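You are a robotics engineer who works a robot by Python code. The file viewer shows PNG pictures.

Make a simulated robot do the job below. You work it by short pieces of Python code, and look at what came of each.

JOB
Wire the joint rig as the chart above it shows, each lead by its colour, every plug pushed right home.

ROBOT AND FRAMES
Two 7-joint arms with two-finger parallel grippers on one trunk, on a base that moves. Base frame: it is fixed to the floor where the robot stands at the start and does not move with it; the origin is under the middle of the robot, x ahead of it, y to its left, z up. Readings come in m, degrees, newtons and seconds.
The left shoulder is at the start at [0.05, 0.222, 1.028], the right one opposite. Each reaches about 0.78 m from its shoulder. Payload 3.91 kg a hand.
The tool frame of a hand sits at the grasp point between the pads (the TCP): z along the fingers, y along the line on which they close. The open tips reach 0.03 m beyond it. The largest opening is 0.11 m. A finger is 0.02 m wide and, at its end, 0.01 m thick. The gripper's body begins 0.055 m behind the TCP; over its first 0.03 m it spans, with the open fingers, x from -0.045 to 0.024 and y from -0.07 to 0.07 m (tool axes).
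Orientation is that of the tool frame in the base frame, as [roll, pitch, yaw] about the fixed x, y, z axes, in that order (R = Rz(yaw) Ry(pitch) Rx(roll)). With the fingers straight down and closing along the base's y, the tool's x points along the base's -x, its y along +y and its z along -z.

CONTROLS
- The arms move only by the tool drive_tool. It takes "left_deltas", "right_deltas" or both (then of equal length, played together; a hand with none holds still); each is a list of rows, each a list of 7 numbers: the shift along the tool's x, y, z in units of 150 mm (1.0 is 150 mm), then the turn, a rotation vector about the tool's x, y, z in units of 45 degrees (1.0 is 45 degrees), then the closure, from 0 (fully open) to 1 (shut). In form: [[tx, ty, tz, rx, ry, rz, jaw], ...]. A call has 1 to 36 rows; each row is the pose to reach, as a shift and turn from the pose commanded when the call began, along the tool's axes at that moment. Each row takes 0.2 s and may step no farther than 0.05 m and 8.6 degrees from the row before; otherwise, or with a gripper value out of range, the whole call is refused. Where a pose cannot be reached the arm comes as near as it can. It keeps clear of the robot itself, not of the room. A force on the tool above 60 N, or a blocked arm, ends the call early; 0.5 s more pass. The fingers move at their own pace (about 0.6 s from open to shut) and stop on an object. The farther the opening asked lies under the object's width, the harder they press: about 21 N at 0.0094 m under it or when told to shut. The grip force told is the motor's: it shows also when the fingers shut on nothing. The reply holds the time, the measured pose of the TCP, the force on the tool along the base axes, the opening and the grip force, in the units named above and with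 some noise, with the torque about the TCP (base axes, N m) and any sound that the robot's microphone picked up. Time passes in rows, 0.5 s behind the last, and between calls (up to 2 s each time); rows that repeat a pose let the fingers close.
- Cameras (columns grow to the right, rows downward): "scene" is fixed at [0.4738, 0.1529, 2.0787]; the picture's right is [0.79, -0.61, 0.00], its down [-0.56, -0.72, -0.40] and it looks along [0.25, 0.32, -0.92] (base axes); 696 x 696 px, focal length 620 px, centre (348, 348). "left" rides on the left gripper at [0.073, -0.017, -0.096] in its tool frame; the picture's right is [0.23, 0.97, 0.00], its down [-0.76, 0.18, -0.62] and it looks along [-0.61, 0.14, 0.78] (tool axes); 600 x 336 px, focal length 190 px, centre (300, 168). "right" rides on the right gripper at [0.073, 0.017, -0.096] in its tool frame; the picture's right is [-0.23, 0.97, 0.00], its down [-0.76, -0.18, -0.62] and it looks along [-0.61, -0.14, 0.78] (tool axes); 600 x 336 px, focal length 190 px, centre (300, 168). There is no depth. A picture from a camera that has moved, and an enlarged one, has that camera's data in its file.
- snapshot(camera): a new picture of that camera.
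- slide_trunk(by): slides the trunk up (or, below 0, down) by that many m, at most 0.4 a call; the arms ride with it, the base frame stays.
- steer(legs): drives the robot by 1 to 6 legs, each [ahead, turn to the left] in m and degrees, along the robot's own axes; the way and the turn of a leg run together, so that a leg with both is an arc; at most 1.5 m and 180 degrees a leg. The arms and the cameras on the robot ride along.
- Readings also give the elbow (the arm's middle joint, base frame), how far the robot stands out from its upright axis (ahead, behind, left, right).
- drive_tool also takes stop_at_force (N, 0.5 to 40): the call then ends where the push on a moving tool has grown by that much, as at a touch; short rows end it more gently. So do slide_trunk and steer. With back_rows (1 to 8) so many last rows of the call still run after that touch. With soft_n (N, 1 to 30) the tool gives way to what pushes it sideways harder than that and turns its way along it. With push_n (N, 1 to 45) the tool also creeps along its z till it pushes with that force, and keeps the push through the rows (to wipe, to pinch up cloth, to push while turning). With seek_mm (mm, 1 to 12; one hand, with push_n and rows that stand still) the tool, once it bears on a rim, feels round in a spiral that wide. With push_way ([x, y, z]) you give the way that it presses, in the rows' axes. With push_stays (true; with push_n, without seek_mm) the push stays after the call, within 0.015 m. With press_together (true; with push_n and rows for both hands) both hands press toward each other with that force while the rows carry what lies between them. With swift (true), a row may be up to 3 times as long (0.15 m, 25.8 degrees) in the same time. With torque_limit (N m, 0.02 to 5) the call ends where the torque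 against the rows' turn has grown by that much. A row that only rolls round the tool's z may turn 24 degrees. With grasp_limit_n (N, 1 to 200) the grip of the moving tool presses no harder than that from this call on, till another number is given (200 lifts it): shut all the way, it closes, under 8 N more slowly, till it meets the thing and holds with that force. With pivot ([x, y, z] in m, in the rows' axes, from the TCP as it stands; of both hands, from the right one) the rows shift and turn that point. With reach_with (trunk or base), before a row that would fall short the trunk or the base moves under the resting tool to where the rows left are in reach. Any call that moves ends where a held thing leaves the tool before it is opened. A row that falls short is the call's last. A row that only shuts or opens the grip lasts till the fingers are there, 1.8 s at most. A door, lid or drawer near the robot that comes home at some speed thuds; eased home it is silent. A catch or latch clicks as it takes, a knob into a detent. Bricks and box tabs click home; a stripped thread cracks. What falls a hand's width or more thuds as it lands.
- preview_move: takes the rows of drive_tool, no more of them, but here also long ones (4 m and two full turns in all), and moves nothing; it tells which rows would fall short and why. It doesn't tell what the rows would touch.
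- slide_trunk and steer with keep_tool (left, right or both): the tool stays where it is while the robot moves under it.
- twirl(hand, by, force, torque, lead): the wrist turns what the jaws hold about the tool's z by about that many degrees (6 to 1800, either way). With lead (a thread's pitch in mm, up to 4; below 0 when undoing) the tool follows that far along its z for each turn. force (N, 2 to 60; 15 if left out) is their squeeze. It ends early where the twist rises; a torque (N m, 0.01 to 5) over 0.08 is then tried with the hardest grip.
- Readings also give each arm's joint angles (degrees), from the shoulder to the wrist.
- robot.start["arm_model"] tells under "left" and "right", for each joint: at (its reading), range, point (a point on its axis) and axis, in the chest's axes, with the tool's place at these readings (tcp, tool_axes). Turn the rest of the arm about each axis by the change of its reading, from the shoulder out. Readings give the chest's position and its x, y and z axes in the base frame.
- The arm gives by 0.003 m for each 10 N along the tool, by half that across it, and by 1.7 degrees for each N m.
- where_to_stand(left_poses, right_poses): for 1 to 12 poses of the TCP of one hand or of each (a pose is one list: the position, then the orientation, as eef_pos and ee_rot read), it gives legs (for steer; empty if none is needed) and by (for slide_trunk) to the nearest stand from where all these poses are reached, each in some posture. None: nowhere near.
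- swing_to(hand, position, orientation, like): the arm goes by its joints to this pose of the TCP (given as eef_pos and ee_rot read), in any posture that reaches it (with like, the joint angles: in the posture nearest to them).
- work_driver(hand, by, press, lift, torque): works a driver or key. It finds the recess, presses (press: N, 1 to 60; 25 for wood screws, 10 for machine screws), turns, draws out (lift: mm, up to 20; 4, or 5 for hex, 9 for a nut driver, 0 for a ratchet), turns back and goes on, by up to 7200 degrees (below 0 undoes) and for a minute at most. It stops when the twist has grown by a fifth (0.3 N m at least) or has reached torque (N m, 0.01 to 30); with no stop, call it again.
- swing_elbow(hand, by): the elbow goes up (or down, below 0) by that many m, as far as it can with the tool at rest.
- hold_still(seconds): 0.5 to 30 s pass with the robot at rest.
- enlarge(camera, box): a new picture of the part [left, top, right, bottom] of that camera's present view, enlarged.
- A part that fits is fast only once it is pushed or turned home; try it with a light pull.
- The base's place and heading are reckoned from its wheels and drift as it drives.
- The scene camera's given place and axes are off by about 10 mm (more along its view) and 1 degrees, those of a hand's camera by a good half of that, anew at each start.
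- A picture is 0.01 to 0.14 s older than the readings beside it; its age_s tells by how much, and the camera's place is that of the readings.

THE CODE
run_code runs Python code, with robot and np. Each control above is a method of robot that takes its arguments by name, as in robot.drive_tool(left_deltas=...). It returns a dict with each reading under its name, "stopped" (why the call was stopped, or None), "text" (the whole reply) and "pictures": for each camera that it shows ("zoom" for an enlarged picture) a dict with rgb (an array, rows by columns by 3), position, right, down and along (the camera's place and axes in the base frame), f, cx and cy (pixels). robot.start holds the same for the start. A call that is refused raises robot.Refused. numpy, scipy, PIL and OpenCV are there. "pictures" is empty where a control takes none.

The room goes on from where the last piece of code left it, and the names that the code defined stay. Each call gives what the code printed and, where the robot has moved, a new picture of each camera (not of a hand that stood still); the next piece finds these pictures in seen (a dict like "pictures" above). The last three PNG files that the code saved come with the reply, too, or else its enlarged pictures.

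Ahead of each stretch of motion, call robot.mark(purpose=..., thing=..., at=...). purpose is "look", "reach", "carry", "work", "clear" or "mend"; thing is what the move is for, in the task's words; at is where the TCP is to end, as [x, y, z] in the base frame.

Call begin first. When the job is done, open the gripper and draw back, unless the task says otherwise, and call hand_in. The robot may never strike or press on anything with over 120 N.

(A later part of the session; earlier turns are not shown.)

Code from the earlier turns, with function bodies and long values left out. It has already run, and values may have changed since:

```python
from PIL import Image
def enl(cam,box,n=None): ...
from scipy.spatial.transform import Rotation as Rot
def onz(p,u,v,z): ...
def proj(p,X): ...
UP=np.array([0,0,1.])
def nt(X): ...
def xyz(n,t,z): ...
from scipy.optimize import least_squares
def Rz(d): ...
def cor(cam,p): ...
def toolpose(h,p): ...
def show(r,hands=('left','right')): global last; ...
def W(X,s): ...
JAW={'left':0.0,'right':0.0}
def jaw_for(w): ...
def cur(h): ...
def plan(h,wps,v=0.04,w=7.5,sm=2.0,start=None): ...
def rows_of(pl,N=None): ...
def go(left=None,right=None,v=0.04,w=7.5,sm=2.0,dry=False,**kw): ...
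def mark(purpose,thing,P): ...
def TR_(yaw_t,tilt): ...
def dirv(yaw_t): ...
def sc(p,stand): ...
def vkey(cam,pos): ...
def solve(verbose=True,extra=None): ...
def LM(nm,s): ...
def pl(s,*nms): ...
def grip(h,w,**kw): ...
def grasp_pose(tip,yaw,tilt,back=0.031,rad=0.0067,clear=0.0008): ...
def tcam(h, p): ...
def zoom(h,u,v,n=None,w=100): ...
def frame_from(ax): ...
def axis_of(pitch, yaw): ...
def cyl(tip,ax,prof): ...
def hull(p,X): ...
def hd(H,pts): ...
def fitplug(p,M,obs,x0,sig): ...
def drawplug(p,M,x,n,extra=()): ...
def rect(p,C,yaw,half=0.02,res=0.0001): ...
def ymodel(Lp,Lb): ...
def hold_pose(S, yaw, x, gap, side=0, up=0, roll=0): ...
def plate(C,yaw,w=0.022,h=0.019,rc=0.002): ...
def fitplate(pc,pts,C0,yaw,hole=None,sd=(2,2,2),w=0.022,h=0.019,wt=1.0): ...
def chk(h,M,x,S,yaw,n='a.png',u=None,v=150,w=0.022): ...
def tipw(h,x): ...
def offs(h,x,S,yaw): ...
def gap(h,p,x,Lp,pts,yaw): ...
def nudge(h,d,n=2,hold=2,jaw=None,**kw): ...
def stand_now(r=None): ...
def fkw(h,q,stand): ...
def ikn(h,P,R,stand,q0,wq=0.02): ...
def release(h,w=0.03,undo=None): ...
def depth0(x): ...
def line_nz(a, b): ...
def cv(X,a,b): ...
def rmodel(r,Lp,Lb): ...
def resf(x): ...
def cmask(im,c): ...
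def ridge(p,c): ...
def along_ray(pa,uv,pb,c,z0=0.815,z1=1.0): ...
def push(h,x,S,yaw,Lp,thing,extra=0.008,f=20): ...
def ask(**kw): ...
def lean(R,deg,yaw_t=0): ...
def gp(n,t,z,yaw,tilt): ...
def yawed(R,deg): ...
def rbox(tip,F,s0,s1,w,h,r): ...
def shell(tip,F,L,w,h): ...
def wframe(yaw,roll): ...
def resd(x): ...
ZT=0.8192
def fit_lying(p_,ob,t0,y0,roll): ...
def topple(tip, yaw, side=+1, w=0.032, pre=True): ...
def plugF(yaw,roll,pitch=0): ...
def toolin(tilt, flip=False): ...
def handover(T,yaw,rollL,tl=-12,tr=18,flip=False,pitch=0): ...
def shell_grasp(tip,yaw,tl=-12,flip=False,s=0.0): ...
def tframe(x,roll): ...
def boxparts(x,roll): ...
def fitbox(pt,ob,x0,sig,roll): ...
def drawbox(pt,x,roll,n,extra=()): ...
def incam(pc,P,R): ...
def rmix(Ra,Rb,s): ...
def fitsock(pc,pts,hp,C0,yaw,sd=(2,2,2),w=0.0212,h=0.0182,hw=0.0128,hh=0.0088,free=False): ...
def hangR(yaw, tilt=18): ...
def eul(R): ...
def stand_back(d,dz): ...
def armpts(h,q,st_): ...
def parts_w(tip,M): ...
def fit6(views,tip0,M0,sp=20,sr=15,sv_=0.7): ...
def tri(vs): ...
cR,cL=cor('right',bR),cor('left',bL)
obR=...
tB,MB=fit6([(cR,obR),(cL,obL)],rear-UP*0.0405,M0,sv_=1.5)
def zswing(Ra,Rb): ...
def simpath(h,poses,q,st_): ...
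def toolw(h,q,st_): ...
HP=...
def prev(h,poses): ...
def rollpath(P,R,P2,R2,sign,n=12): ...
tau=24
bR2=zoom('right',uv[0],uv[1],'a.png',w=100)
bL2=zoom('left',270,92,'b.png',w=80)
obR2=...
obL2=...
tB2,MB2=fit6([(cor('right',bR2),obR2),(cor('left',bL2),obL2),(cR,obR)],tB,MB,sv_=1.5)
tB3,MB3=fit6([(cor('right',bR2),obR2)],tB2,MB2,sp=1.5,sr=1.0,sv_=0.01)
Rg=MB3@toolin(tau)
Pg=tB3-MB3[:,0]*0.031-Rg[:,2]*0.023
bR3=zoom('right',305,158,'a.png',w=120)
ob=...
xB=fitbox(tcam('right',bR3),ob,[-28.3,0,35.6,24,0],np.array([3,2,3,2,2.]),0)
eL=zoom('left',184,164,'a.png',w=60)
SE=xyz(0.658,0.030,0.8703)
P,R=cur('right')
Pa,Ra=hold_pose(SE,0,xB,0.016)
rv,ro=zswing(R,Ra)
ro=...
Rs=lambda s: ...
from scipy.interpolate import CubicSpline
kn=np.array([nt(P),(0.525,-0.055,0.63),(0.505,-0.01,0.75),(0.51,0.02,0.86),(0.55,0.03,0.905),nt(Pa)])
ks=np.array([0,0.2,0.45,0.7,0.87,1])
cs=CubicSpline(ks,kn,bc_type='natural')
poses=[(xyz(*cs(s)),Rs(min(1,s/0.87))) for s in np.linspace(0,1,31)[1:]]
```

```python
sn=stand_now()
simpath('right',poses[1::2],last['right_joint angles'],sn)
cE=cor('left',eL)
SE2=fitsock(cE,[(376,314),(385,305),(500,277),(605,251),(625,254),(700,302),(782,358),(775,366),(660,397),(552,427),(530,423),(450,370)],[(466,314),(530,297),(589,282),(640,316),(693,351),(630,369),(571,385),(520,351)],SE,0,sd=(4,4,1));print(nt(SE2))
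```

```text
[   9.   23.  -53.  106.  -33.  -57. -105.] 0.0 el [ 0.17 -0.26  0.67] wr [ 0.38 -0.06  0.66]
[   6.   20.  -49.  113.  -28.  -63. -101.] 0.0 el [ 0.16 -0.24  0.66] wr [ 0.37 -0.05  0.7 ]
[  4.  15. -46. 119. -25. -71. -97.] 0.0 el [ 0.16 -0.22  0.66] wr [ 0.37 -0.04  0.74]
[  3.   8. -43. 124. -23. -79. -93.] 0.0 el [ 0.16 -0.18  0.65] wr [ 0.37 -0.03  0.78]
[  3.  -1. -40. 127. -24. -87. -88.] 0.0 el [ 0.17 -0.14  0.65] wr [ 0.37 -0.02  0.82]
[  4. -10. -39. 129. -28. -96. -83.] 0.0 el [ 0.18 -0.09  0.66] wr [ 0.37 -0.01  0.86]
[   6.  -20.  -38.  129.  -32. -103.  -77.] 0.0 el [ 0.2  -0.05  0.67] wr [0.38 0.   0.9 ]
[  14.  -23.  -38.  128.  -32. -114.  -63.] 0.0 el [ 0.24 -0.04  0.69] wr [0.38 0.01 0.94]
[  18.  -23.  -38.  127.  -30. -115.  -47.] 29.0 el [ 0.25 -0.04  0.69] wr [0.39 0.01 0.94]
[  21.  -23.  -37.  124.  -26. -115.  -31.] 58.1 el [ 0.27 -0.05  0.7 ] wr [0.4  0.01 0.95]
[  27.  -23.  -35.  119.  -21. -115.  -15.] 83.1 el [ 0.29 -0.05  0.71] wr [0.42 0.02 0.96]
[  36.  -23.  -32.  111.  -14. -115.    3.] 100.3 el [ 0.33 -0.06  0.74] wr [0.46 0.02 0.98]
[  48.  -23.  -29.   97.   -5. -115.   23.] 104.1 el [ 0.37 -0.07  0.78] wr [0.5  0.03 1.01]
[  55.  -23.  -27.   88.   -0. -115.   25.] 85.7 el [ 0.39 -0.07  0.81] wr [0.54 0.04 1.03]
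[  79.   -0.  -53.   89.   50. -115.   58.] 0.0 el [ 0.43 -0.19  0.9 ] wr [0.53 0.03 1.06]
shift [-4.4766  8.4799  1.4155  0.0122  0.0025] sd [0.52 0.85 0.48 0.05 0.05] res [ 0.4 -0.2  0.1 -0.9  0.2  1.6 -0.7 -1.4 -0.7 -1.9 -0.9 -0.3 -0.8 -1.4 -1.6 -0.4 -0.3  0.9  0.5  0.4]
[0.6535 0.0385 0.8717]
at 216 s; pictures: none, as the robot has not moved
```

```python
SE=xyz(0.657,0.033,0.8703);Pa,Ra=hold_pose(SE,0,xB,0.016)
def tgap(p,r_,extra):
    H_=np.array([nt(p+r_@x) for x in np.vstack([HP,extra])]);return np.hypot(np.maximum(0,0.583-H_[:,0]),np.maximum(0,np.abs(H_[:,2]-0.804)-0.015)).min()
def simswing(qa,qb,n=13):
    for s in np.linspace(0,1,n):
        q=qa+(qb-qa)*s;Pp,Rp=toolw('right',q,sn);A=armpts('right',q,sn)
        print('  ',np.round(nt(Pp),3),'gap',round(tgap(Pp,Rp,xB[:3]/1000),3),'to A',round(np.linalg.norm(nt(Pp)-[0.635,-0.10,0.87]),2),'rear',np.round(nt(-Rp@axis_of(24,0)),1),'el',np.round(A[3],2),'wr',np.round(A[5],2))
qn=np.array(last['right_joint angles'])
for Pt_ in (xyz(0.53,0.02,0.91),xyz(0.50,0.0,0.91)):
    q1_,e=ikn('right',Pt_,Ra,sn,[110,28,-112,110,75,-75,105]);print('target',np.round(q1_),e);simswing(qn,q1_)
```

```text
target [119.  16. -93. 106.  95. -83.  80.] 0.005343343612672556
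   [ 0.564 -0.087  0.542] gap 0.135 to A 0.34 rear [0.  0.1 1. ] el [ 0.19 -0.26  0.67] wr [ 0.39 -0.07  0.62]
   [ 0.598 -0.071  0.576] gap 0.092 to A 0.3 rear [ 0.  -0.3  1. ] el [ 0.23 -0.27  0.69] wr [ 0.43 -0.06  0.66]
   [ 0.625 -0.053  0.612] gap 0.063 to A 0.26 rear [-0.  -0.6  0.8] el [ 0.27 -0.27  0.7 ] wr [ 0.46 -0.06  0.7 ]
   [ 0.644 -0.033  0.649] gap 0.044 to A 0.23 rear [-0.  -0.8  0.6] el [ 0.3  -0.27  0.73] wr [ 0.48 -0.05  0.74]
   [ 0.655 -0.014  0.686] gap 0.011 to A 0.2 rear [-0.1 -0.9  0.4] el [ 0.33 -0.28  0.76] wr [ 0.5  -0.04  0.79]
   [0.659 0.003 0.722] gap 0.0 to A 0.18 rear [-0.2 -1.   0.2] el [ 0.36 -0.28  0.79] wr [ 0.51 -0.03  0.83]
   [0.655 0.018 0.756] gap 0.0 to A 0.17 rear [-0.3 -1.  -0. ] el [ 0.38 -0.28  0.83] wr [ 0.51 -0.02  0.87]
   [0.645 0.029 0.787] gap 0.0 to A 0.15 rear [-0.4 -0.9 -0.1] el [ 0.4  -0.28  0.87] wr [ 0.51 -0.02  0.91]
   [0.629 0.036 0.815] gap 0.0 to A 0.15 rear [-0.6 -0.8 -0.2] el [ 0.41 -0.28  0.92] wr [ 0.51 -0.01  0.95]
   [0.609 0.038 0.841] gap 0.0 to A 0.14 rear [-0.7 -0.7 -0.2] el [ 0.41 -0.27  0.96] wr [ 0.5  -0.    0.99]
   [0.586 0.036 0.865] gap 0.012 to A 0.14 rear [-0.9 -0.5 -0.1] el [ 0.4  -0.27  1.  ] wr [0.49 0.01 1.02]
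   [0.559 0.029 0.888] gap 0.041 to A 0.15 rear [-1.  -0.3 -0.1] el [ 0.39 -0.26  1.05] wr [0.47 0.01 1.06]
   [0.53 0.02 0.91] gap 0.074 to A 0.16 rear [-1.  0.  0.] el [ 0.38 -0.26  1.09] wr [0.45 0.02 1.08]
target [121.  21. -93. 114.  96. -83.  83.] 0.004464990919375671
   [ 0.564 -0.087  0.542] gap 0.135 to A 0.34 rear [0.  0.1 1. ] el [ 0.19 -0.26  0.67] wr [ 0.39 -0.07  0.62]
   [ 0.599 -0.072  0.58 ] gap 0.088 to A 0.29 rear [ 0.  -0.3  1. ] el [ 0.23 -0.27  0.69] wr [ 0.43 -0.06  0.66]
   [ 0.625 -0.055  0.62 ] gap 0.056 to A 0.25 rear [-0.  -0.6  0.8] el [ 0.27 -0.27  0.71] wr [ 0.46 -0.06  0.71]
   [ 0.642 -0.036  0.66 ] gap 0.035 to A 0.22 rear [-0.1 -0.8  0.6] el [ 0.3  -0.28  0.73] wr [ 0.48 -0.05  0.75]
   [ 0.651 -0.018  0.7  ] gap 0.0 to A 0.19 rear [-0.1 -0.9  0.4] el [ 0.33 -0.28  0.76] wr [ 0.49 -0.05  0.8 ]
   [ 0.652 -0.001  0.737] gap 0.002 to A 0.17 rear [-0.2 -1.   0.1] el [ 0.36 -0.29  0.8 ] wr [ 0.5  -0.04  0.84]
   [0.645 0.013 0.771] gap 0.0 to A 0.15 rear [-0.3 -1.  -0. ] el [ 0.38 -0.29  0.84] wr [ 0.5  -0.03  0.89]
   [0.631 0.023 0.801] gap 0.0 to A 0.14 rear [-0.4 -0.9 -0.2] el [ 0.39 -0.29  0.88] wr [ 0.5  -0.03  0.93]
   [0.612 0.028 0.828] gap 0.0 to A 0.14 rear [-0.5 -0.8 -0.2] el [ 0.4  -0.29  0.92] wr [ 0.49 -0.02  0.96]
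   [0.589 0.028 0.851] gap 0.0 to A 0.14 rear [-0.7 -0.7 -0.2] el [ 0.4  -0.29  0.97] wr [ 0.48 -0.01  1.  ]
   [0.562 0.022 0.872] gap 0.027 to A 0.14 rear [-0.9 -0.5 -0.2] el [ 0.39 -0.29  1.01] wr [ 0.46 -0.01  1.03]
   [0.532 0.013 0.892] gap 0.056 to A 0.15 rear [-1.  -0.3 -0.1] el [ 0.38 -0.29  1.05] wr [ 0.44 -0.    1.06]
   [0.5  0.   0.91] gap 0.085 to A 0.17 rear [-1.  0.  0.] el [ 0.36 -0.28  1.09] wr [0.42 0.   1.08]
at 216 s; pictures: none, as the robot has not moved
```

```python
P,R=cur('right')
rv,ro=zswing(R,Ra)
if ro<0: ro+=360
def variant(tmid,yawb,pw,rw,n=30):
    kn=np.array([nt(P),(0.53,-0.085+tmid*0.5,0.63),(0.51,-0.06+tmid,0.75),(0.51,-0.02+tmid*0.8,0.86),(0.55,0.02+tmid*0.2,0.905),nt(Pa)])
    cs=CubicSpline(ks,kn,bc_type='natural');out=[]
    for s in np.linspace(0,1,n+1)[1:]:
        u=min(1,s/0.87);out.append((xyz(*cs(s)),Rz(yawb*np.sin(np.pi*u))@Rot.from_rotvec(rv*u**pw).as_matrix()@R@Rz(ro*u**rw)))
    return out
for tmid in (0,-0.06):
  for yawb in (0,35,60):
    for pw,rw in((1,1),(1.8,0.7)):
        print(tmid,yawb,pw,rw,prev('right',variant(tmid,yawb,pw,rw))[:150])
```

```text
0 0 1 1 right hand would fall short: row 27, 28, 29, 30 (row 27: joint 3, 7 at its end (1 is at the shoulder); short by 0.004 m and 77.0 degrees; another post
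0 0 1.8 0.7 right hand would fall short: row 27, 28, 29, 30 (row 27: joint 3, 7 at its end (1 is at the shoulder); short by 0.004 m and 77.0 degrees; another post
0 35 1 1 right hand would fall short: row 27, 28, 29, 30 (row 27: joint 3, 7 at its end (1 is at the shoulder); short by 0.004 m and 77.0 degrees; another post
0 35 1.8 0.7 right hand would fall short: row 27, 28, 29, 30 (row 27: joint 3, 7 at its end (1 is at the shoulder); short by 0.004 m and 77.0 degrees; another post
0 60 1 1 right hand would fall short: row 27, 28, 29, 30 (row 27: joint 3, 7 at its end (1 is at the shoulder); short by 0.004 m and 77.0 degrees; another post
0 60 1.8 0.7 right hand would fall short: row 27, 28, 29, 30 (row 27: joint 3, 7 at its end (1 is at the shoulder); short by 0.004 m and 77.0 degrees; another post
-0.06 0 1 1 right hand would fall short: row 27, 28, 29, 30 (row 27: joint 3, 7 at its end (1 is at the shoulder); short by 0.005 m and 77.0 degrees; another post
-0.06 0 1.8 0.7 right hand would fall short: row 27, 28, 29, 30 (row 27: joint 3, 7 at its end (1 is at the shoulder); short by 0.005 m and 77.0 degrees; another post
-0.06 35 1 1 right hand would fall short: row 27, 28, 29, 30 (row 27: joint 3, 7 at its end (1 is at the shoulder); short by 0.005 m and 78.0 degrees; another post
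-0.06 35 1.8 0.7 right hand would fall short: row 27, 28, 29, 30 (row 27: joint 3, 7 at its end (1 is at the shoulder); short by 0.005 m and 78.0 degrees; another post
-0.06 60 1 1 right hand would fall short: row 27, 28, 29, 30 (row 27: joint 3, 7 at its end (1 is at the shoulder); short by 0.005 m and 78.0 degrees; another post
-0.06 60 1.8 0.7 right hand would fall short: row 27, 28, 29, 30 (row 27: joint 3, 7 at its end (1 is at the shoulder); short by 0.005 m and 78.0 degrees; another post
at 216 s; pictures: scene
```

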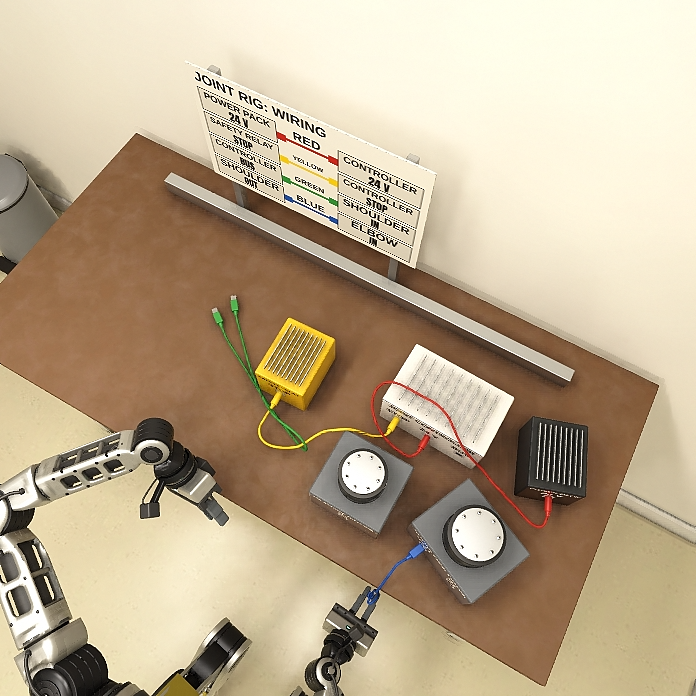

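```python
def rows_for(h,poses,jaws=None):
    P,R=cur(h);rows=[];pv=np.zeros(3)
    for i,(p,r_) in enumerate(poses):
        v=Rot.from_matrix(R.T@r_).as_rotvec();nv=np.linalg.norm(v)
        if nv>1e-6:
            alt=v-2*np.pi*v/nv
            if np.linalg.norm(alt-pv)<np.linalg.norm(v-pv): v=alt
        pv=v;rows.append([float(x) for x in np.r_[R.T@(p-P)/0.15,np.degrees(v)/45,JAW[h] if jaws is None else jaws[i]]])
    return rows
def prev(h,poses):
    try: return robot.preview_move(**{h+'_deltas':rows_for(h,poses)})['text']
    except Exception as e: return str(e)
for tmid,yawb,pw,rw in((0,0,1,1),(0.03,0,1,1),(0,30,1,1),(0,30,1.5,0.8)):
    print(tmid,yawb,pw,rw,prev('right',variant(tmid,yawb,pw,rw))[:250])
```

```text
0 0 1 1 every row is in reach
0.03 0 1 1 every row is in reach
0 30 1 1 every row is in reach
0 30 1.5 0.8 every row is in reach
at 216 s; pictures: scene
```

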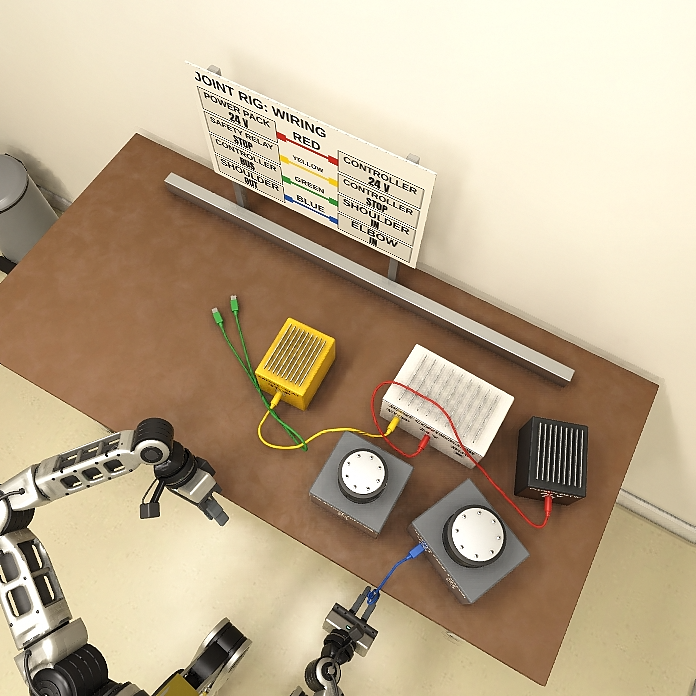

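```python
poses=variant(0.03,0,1,1,n=34)[:32]
print(min(tgap(p,r_,xB[:3]/1000) for p,r_ in poses),nt(poses[-1][0]),prev('right',poses))
mark('carry','blue lead plug to elbow IN',poses[-1][0])
r=robot.drive_tool(right_deltas=rows_for('right',poses));show(r,('right',))
pp=robot.snapshot(camera='right')['pictures']['right'];uv=proj(cor('right',pp),SE);print(uv)
q6_=zoom('right',305,180,'a.png',w=140)
pL=robot.snapshot(camera='left')['pictures']['left'];Image.fromarray(pL['rgb'].astype(np.uint8)).resize((1200,672),Image.BICUBIC).save('b.png')
```

```text
0.03416175215808972 [0.577  0.0307 0.8997] every row is in reach
t 224.2 stopped: None base [0.086, 0.1192, 13.0] chest z 0.9475
  right ntz [0.5758 0.0326 0.8989] rot [-179.8, 23.8, -156.9] F [-0.5, -0.5, -0.9] T [0.01, 0.0, -0.08] open 0.0141 20.5 q [99.0, 9.5, -76.3, 93.4, 76.8, -97.8, 71.6]
  extra {"right joints allow a turn about the tool's z of": [100.0, -240.0], 'stops so far': 1}
[315.1536 179.8882]
at 224 s; pictures: scene, right, a.png, b.png
```

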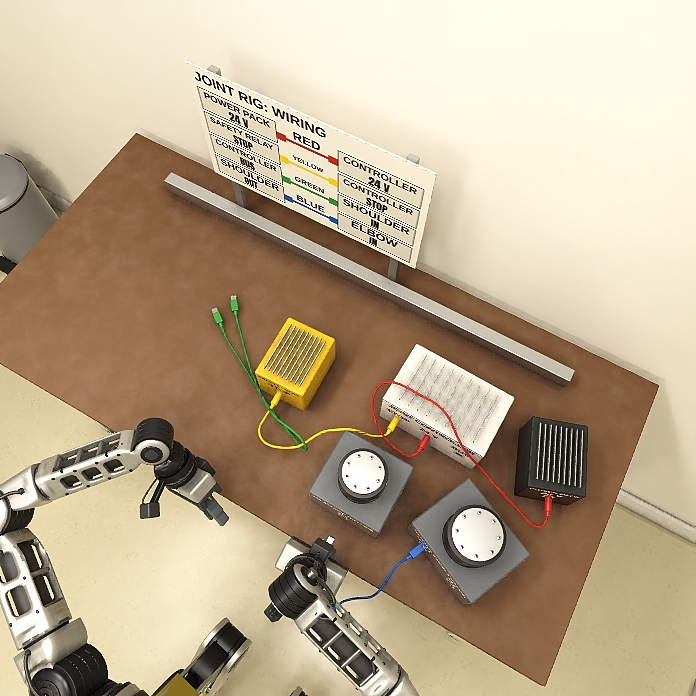

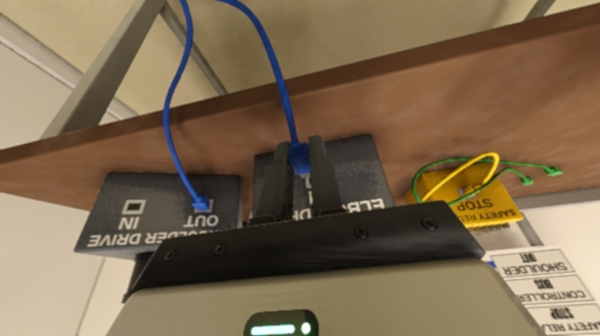

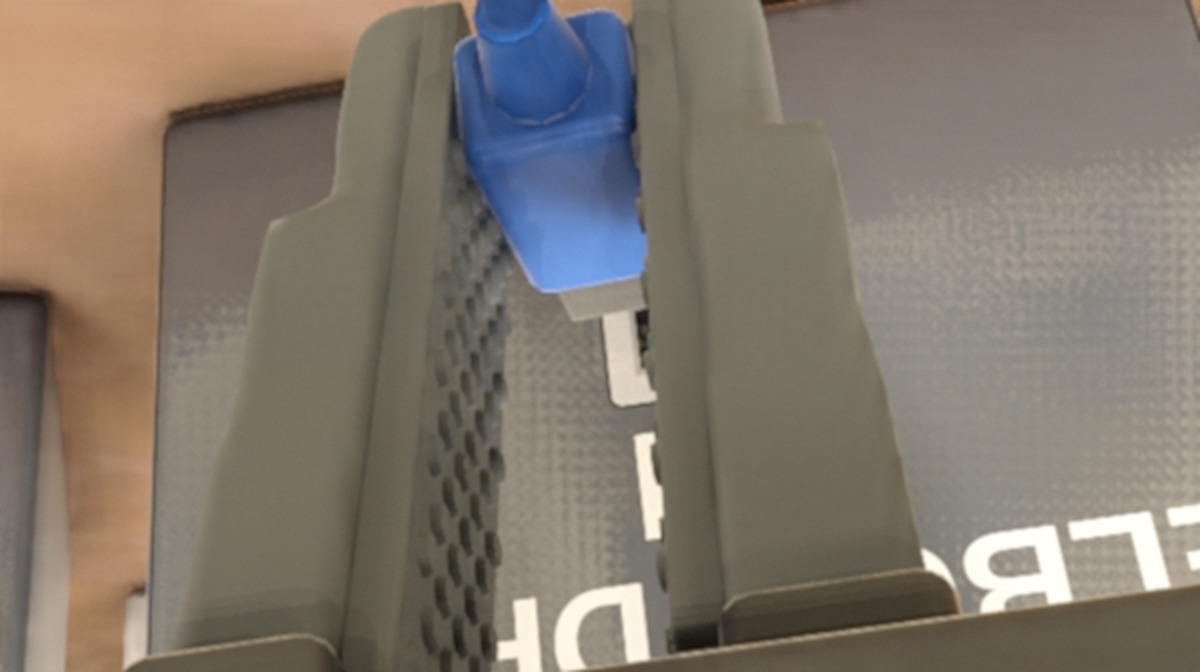

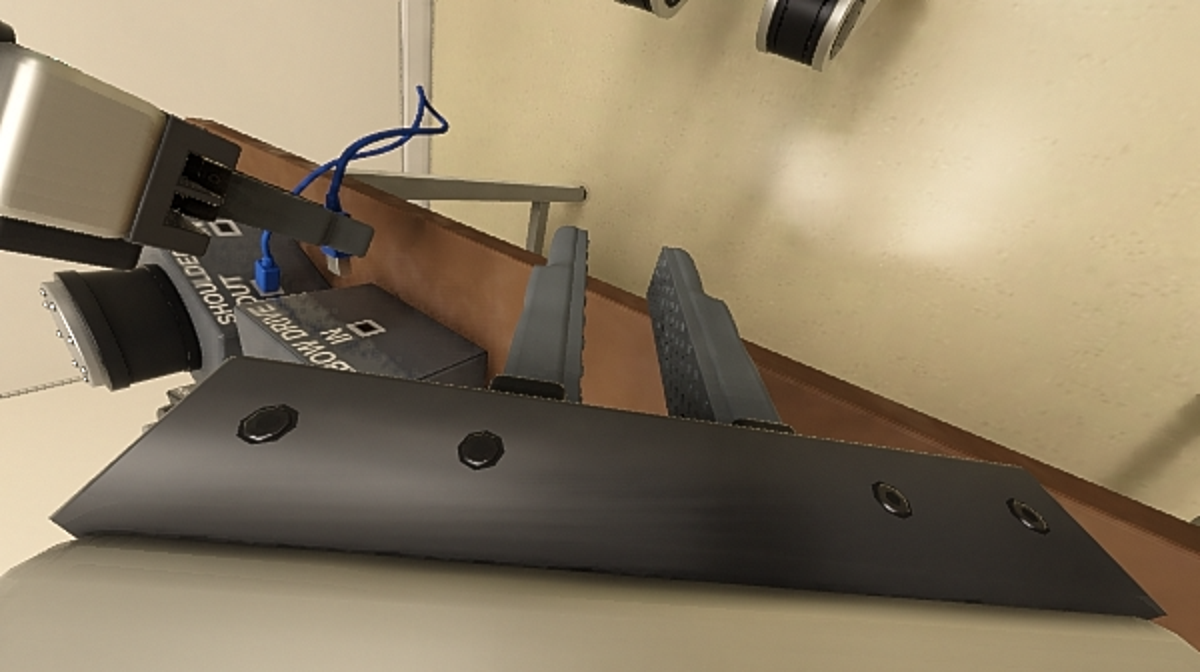

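```python
pc=cor('right',q6_)
E=np.array([nt(onz(pc,u/2,v/2,ZT+0.002)) for u,v in[(178,122),(338,94),(768,14),(830,2)]]);print(E,np.degrees(np.arctan(-np.polyfit(E[:,1],E[:,0],1)[0])))
SE3=fitsock(pc,[(603,320),(607,360),(610,395),(622,406),(655,402)],[(636,318),(641,368)],SE,0,sd=(3,3,0.7));print(nt(SE3))
print(nt(tri([(cE,(580,334)),(pc,proj(pc,SE3)*2)])))
ob={'body':np.array([(455,55),(464,150),(500,222),(535,287),(550,294),(640,277),(625,25),(608,11),(465,40)])/2,'shell':np.array([(560,298),(572,321),(642,308)])/2}
xB2=fitbox(tcam('right',q6_),ob,xB,np.array([.5,0.3,.5,.5,0.3]),0)
```

```text
[[ 0.6572 -0.0393  0.8212]
 [ 0.6581 -0.0141  0.8212]
 [ 0.6591  0.0509  0.8212]
 [ 0.6591  0.06    0.8212]] -1.046080379548195
shift [-1.1257 -0.1149 -0.0364 -0.0047 -0.    ] sd [1.52 0.23 0.6  0.05 0.05] res [ 0.  -0.3 -0.7 -0.   0.1  0.8  0.2]
[0.6559 0.0329 0.8703]
[0.6569 0.0329 0.8692]
fit [-28.6993  -0.2227  32.2214  24.0032   0.2186] sd [0.3  0.14 0.34 0.35 0.21] res [-1.2 -0.2  0.7  0.5 -0.8 -0.3 -0.2  0.1 -0.  -0.2 -0.2  0.4]
at 224 s; pictures: none, as the robot has not moved
```

```python
yE=-0.6;SE4=xyz(0.6567,0.0329,0.8699)
P2,R2=hold_pose(SE4,yE,xB2,0.008)
mark('carry','blue lead plug to elbow IN',P2)
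r=go(right=[(P2-dirv(yE)*0.008,R2,None,0.02),(P2,R2,None,0.01)],sm=1.3)
q7_=zoom('right',308,175,'a.png',w=70)
eL2=zoom('left',181,158,'b.png',w=60)
```

```text
t 225.5 stopped: None base [0.0859, 0.1192, 13.0] chest z 0.9475
  right ntz [0.6119 0.0349 0.888 ] rot [179.7, 24.2, -157.8] F [1.4, -0.1, 0.7] T [0.0, 0.04, -0.02] open 0.0141 21.3 q [97.6, 6.9, -77.8, 85.2, 73.8, -94.6, 67.1]
  extra {"right joints allow a turn about the tool's z of": [110.0, -240.0], 'stops so far': 1}
   err right [2.7605 1.7177 1.0365] [ 0.339  -0.097   0.1149]
at 226 s; pictures: scene, right, a.png, b.png
```

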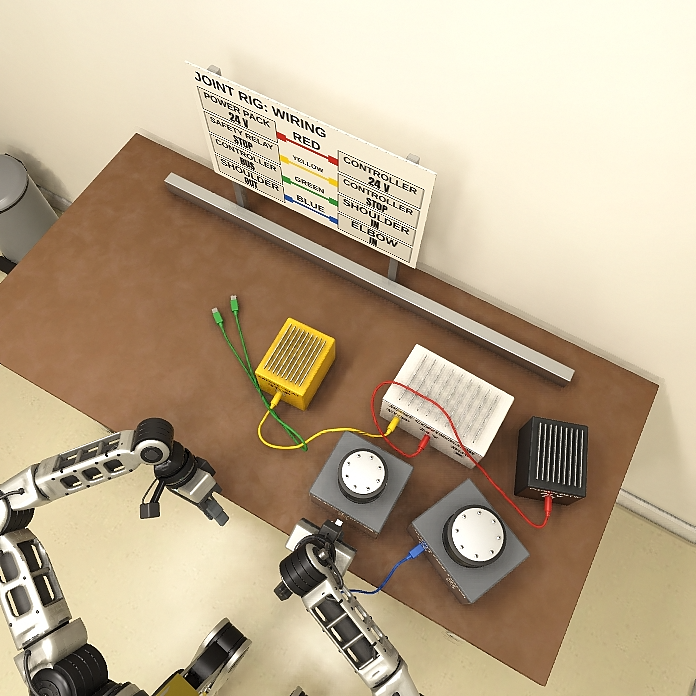

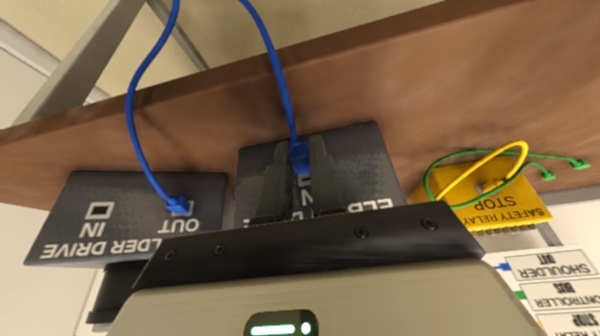

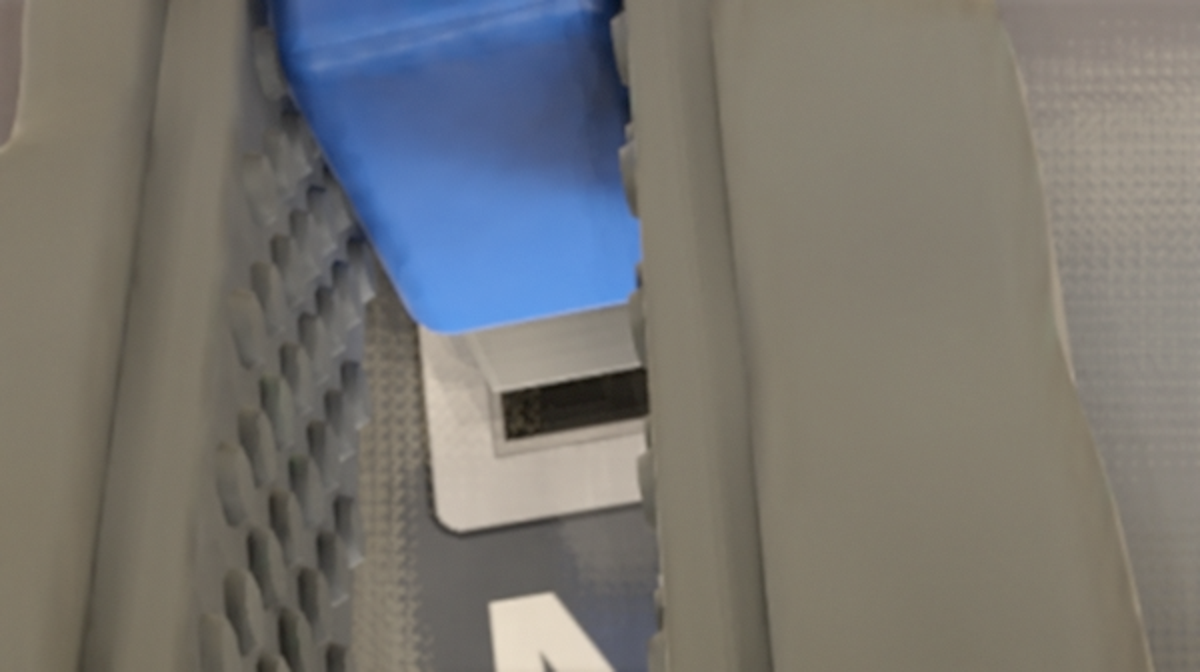

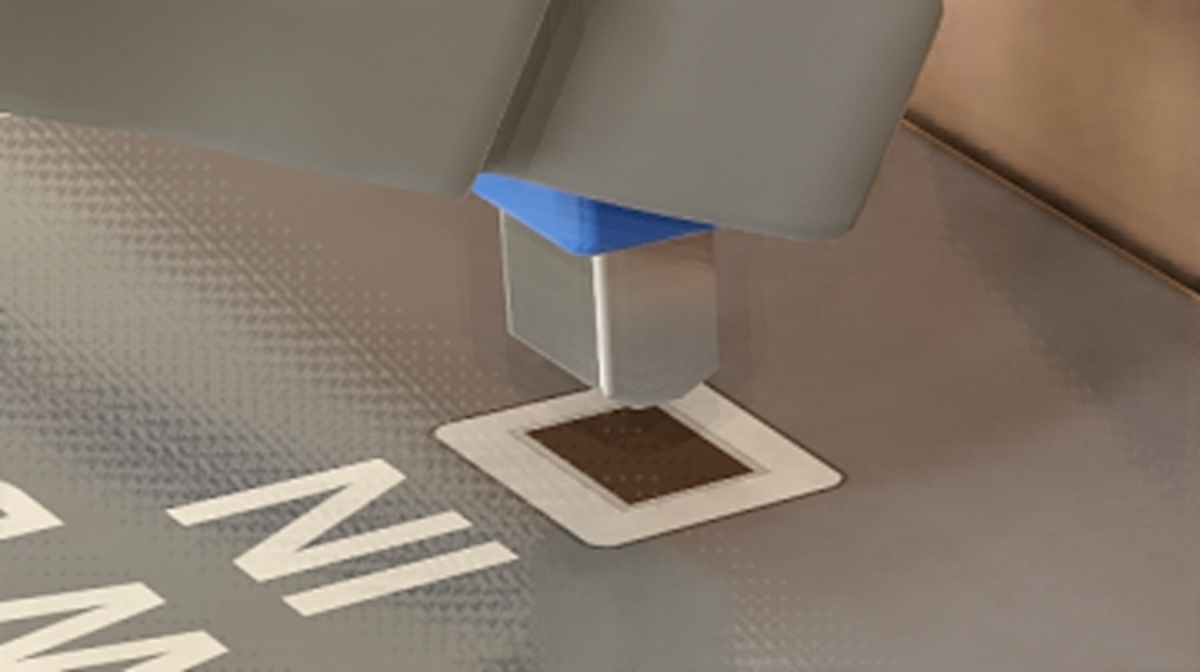

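```python
def fit2(h,pm,po,x,S0,yaw,om,oo,w=0.0212,hh_=0.0182):
    # om: own camera {'plate','hole'}; oo: other camera {'plate','hole','shell','body'}
    P,R=toolpose(h,pm);cm=cor(h,pm);co=cor('left' if h=='right' else 'right',po);B=np.stack([dirv(yaw),dirv(yaw+90),UP],1)
    parts={k:P+v@R.T for k,v in boxparts(x,0).items()}
    def res(z):
        C=S0+B@z[:3]/1000;sh={'plate':plate(C,yaw,w,hh_),'hole':plate(C,yaw,0.0128,0.0088,0.0001),**parts};out=[z[:3]/4,z[3:]/3]
        out+=[hd(hull(cm,sh[k]),np.array(v)/2) for k,v in om.items()]
        out+=[hd(hull(co,sh[k]+z[3:]/1000),np.array(v)/2) for k,v in oo.items()]
        return np.concatenate(out)
    o=least_squares(res,np.zeros(6),jac=lambda z:np.stack([(res(z+e*0.05)-res(z-e*0.05))/0.1 for e in np.eye(6)],1))
    print('shift',o.x,'sd',np.round(np.sqrt(np.diag(np.linalg.inv(o.jac.T@o.jac))),2),'res',np.round(o.fun[6:],1));return S0+B@o.x[:3]/1000
om={'plate':[(421,340),(429,430),(437,510),(445,526),(465,531),(550,517),(638,501)],'hole':[(502,400),(505,432),(515,440),(640,419)]}
oo={'plate':[(437,434),(447,425),(585,391),(715,395),(780,438),(841,478),(835,486),(720,519),(612,547),(590,542),(510,488)],'hole':[(527,435),(600,414),(700,437),(752,470),(690,488),(632,505),(580,471)],'shell':[(502,230),(507,325),(550,364),(600,390),(718,350),(715,250)]}
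SE5=fit2('right',q7_,eL2,xB2,SE4,yE,om,oo);offs('right',xB2,SE5,yE)
SE6=fitsock(cor('right',q7_),om['plate'],om['hole'],SE4,yE,sd=(2,2,1));offs('right',xB2,SE6,yE)
P,R=toolpose('right',q7_)
drawbox(tcam('right',q7_),xB2,0,'a.png',extra=[(plate(SE5,yE,0.0212,0.0182)-P)@R,(plate(SE5,yE,0.0128,0.0088,0.0001)-P)@R])
```

```text
shift [ 2.815   1.2185 -0.4259 -4.5239 -0.2506  0.8275] sd [0.19 0.06 0.09 1.   0.74 0.59] res [ 0.7  0.2 -1.  -2.8 -1.5 -0.6 -0.1  0.7  0.4  0.7  0.2  0.8  0.2  0.2  1.2  1.3 -1.7 -1.5 -1.3 -1.4  0.4  1.  -0.2 -1.7 -1.3 -2.   1.6  0.9  1.2 -0.4 -1.1
 -2.6  0.6  1.   0.4]
tip-socket (along,side,up) mm [-8.0044  0.6922  1.6116] axis yaw,pitch 0.1143745987308729 0.21957334997451364
shift [ 0.2923  1.6428  0.7258 -0.0065 -0.013 ] sd [1.32 0.23 0.56 0.05 0.05] res [ 1.   0.6 -0.5 -2.  -0.7  0.3  0.7  0.4  0.2  0.8  0.4]
tip-socket (along,side,up) mm [-5.4816  0.2679  0.4599] axis yaw,pitch 0.1143745987308729 0.21957334997451364
at 226 s; pictures: a.png
```

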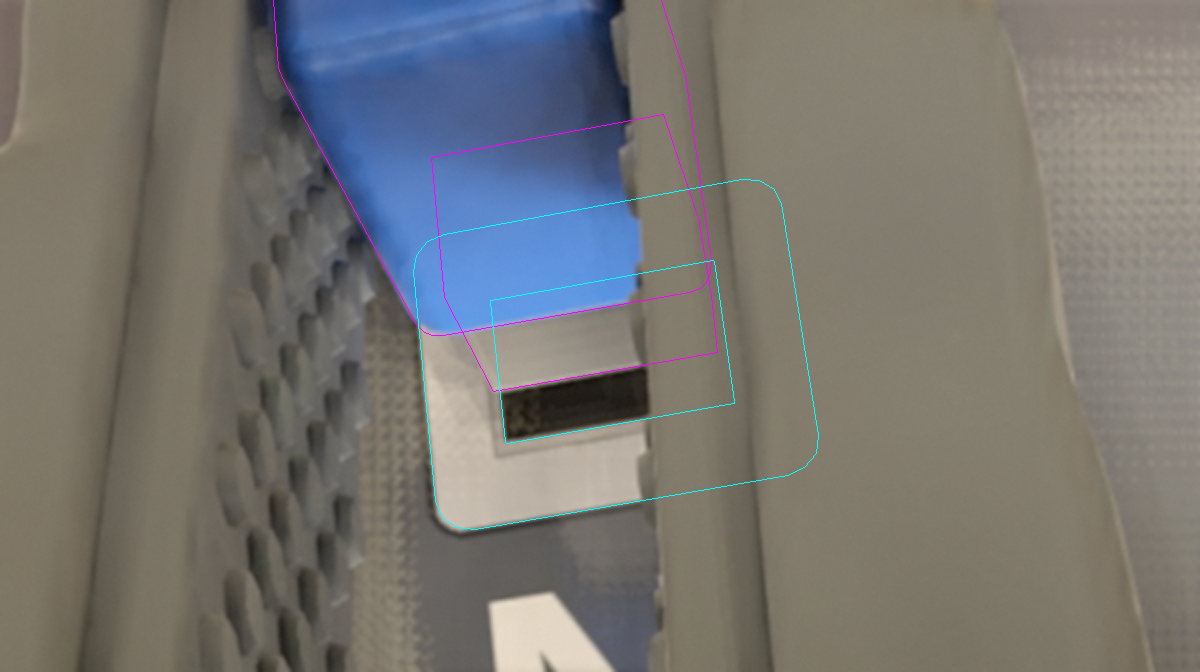

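```python
SE7=0.8*SE5+0.2*SE6
r=push('right',xB2,SE7,yE,0.013,'blue lead plug into elbow IN',extra=0.0075,f=18)
q8_=zoom('right',308,168,'a.png',w=70)
eL3=zoom('left',181,158,'b.png',w=60)
```

```text
tip-socket (along,side,up) mm [-7.4998  0.6074  1.3813] axis yaw,pitch 0.1143745987308729 0.21957334997451364
t 228.3 stopped: None base [0.0858, 0.1191, 13.0] chest z 0.9457
  right ntz [0.6335 0.0354 0.8877] rot [-179.9, 23.4, -157.6] F [-14.6, -7.8, 0.1] T [-0.09, 0.21, -0.09] open 0.0141 21.1 q [98.5, 4.7, -79.1, 78.0, 74.9, -92.8, 62.6]
  extra {"right joints allow a turn about the tool's z of": [120.0, -230.0], 'heard': 'snap', 'stops so far': 1}
   err right [-8.6358 -0.9707 -2.1675] [-0.6584  0.7582 -0.0302]
F [-16.4896  -1.4465   0.1   ]
tip-socket (along,side,up) mm [11.5766 -1.1814 -2.8183] axis yaw,pitch 0.08274810786861286 -0.7333570630957653
at 228 s; pictures: scene, right, a.png, b.png
```

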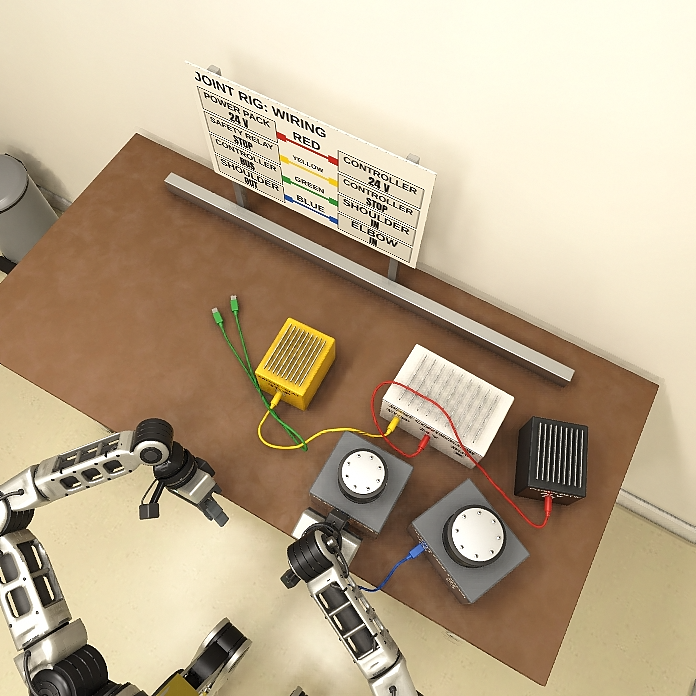

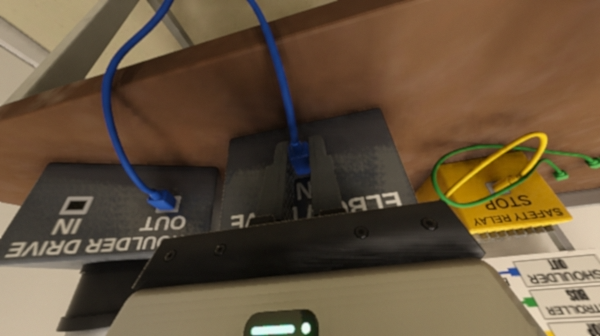

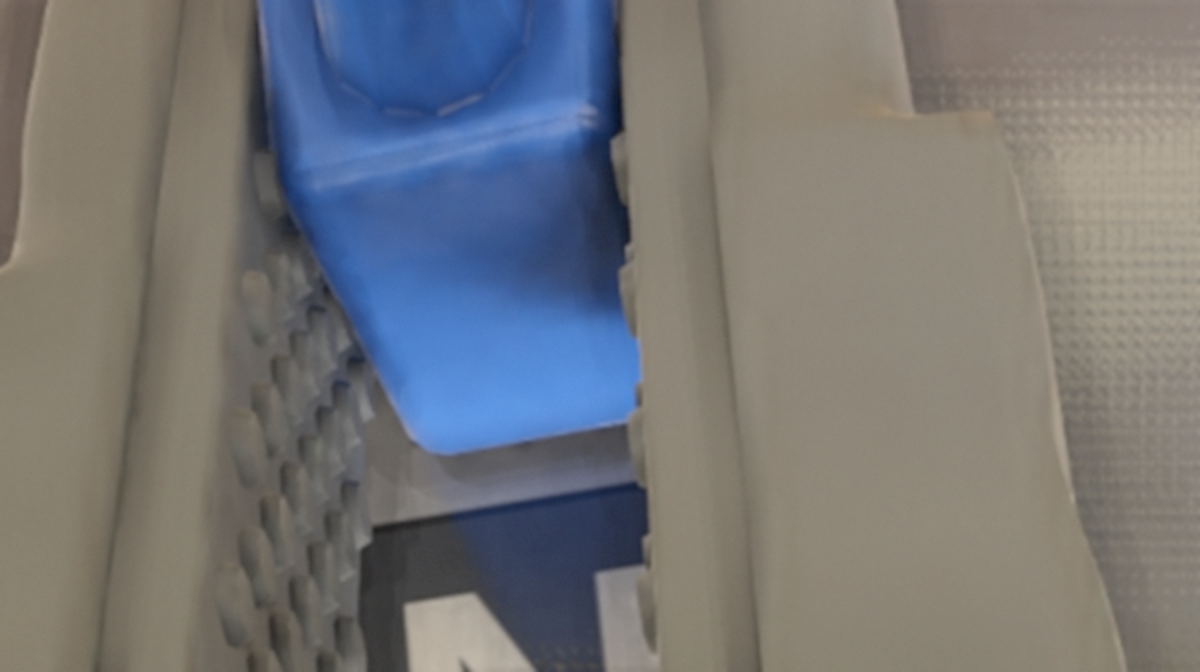

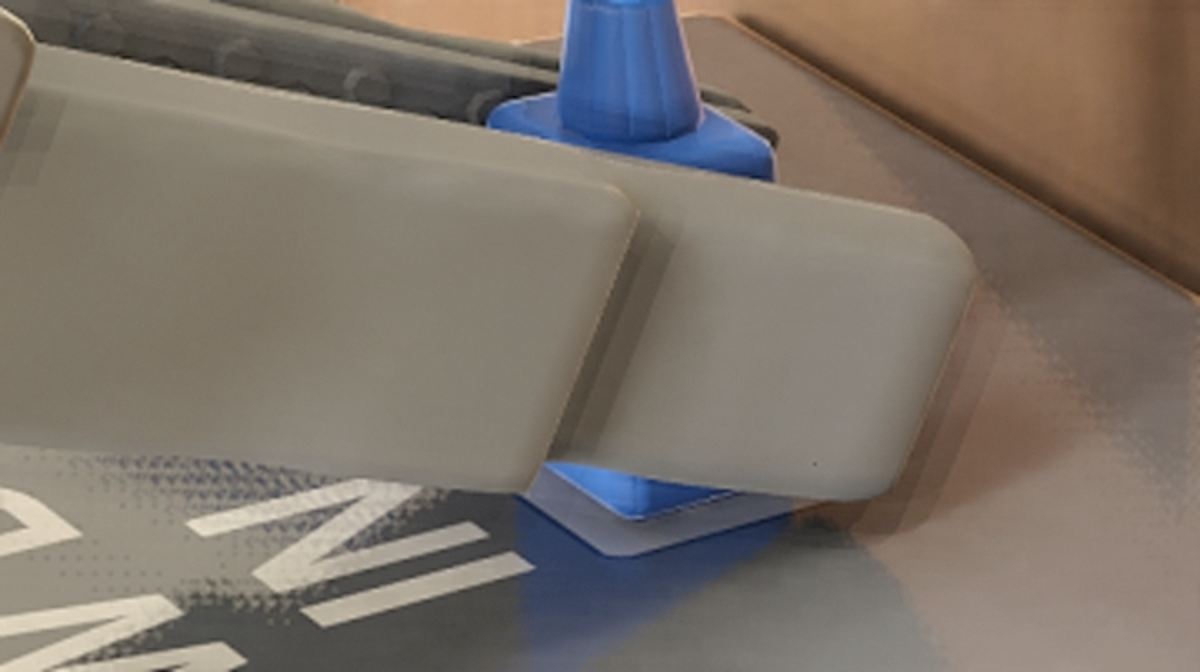

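```python
P,R=cur('right');mark('work','blue lead plug in elbow IN (light pull)',P)
r=nudge('right',-dirv(yE)*0.0102,n=3,hold=2);print(nt(r['right_mean force']))
g1=enl('scene',[190,280,340,470],'a.png')
g2=enl('scene',[200,285,250,335],'b.png')
g3=zoom('right',510,168,'c.png',w=180)
```

```text
t 229.4 stopped: None base [0.0861, 0.1193, 13.0] chest z 0.9443
  right ntz [0.6324 0.0348 0.8855] rot [179.9, 24.5, -157.8] F [6.2, 6.5, 0.8] T [0.12, -0.12, 0.11] open 0.0141 21.0 q [98.3, 5.6, -79.0, 80.1, 73.8, -92.4, 63.9]
  extra {'left_mean force': [-0.39, -0.2, -0.2], 'right_mean force': [6.04, 5.72, -0.26], "right joints allow a turn about the tool's z of": [110.0, -230.0], 'stops so far': 1}
[ 7.7999  2.8917 -0.26  ]
at 229 s; pictures: scene, a.png, b.png, c.png
```

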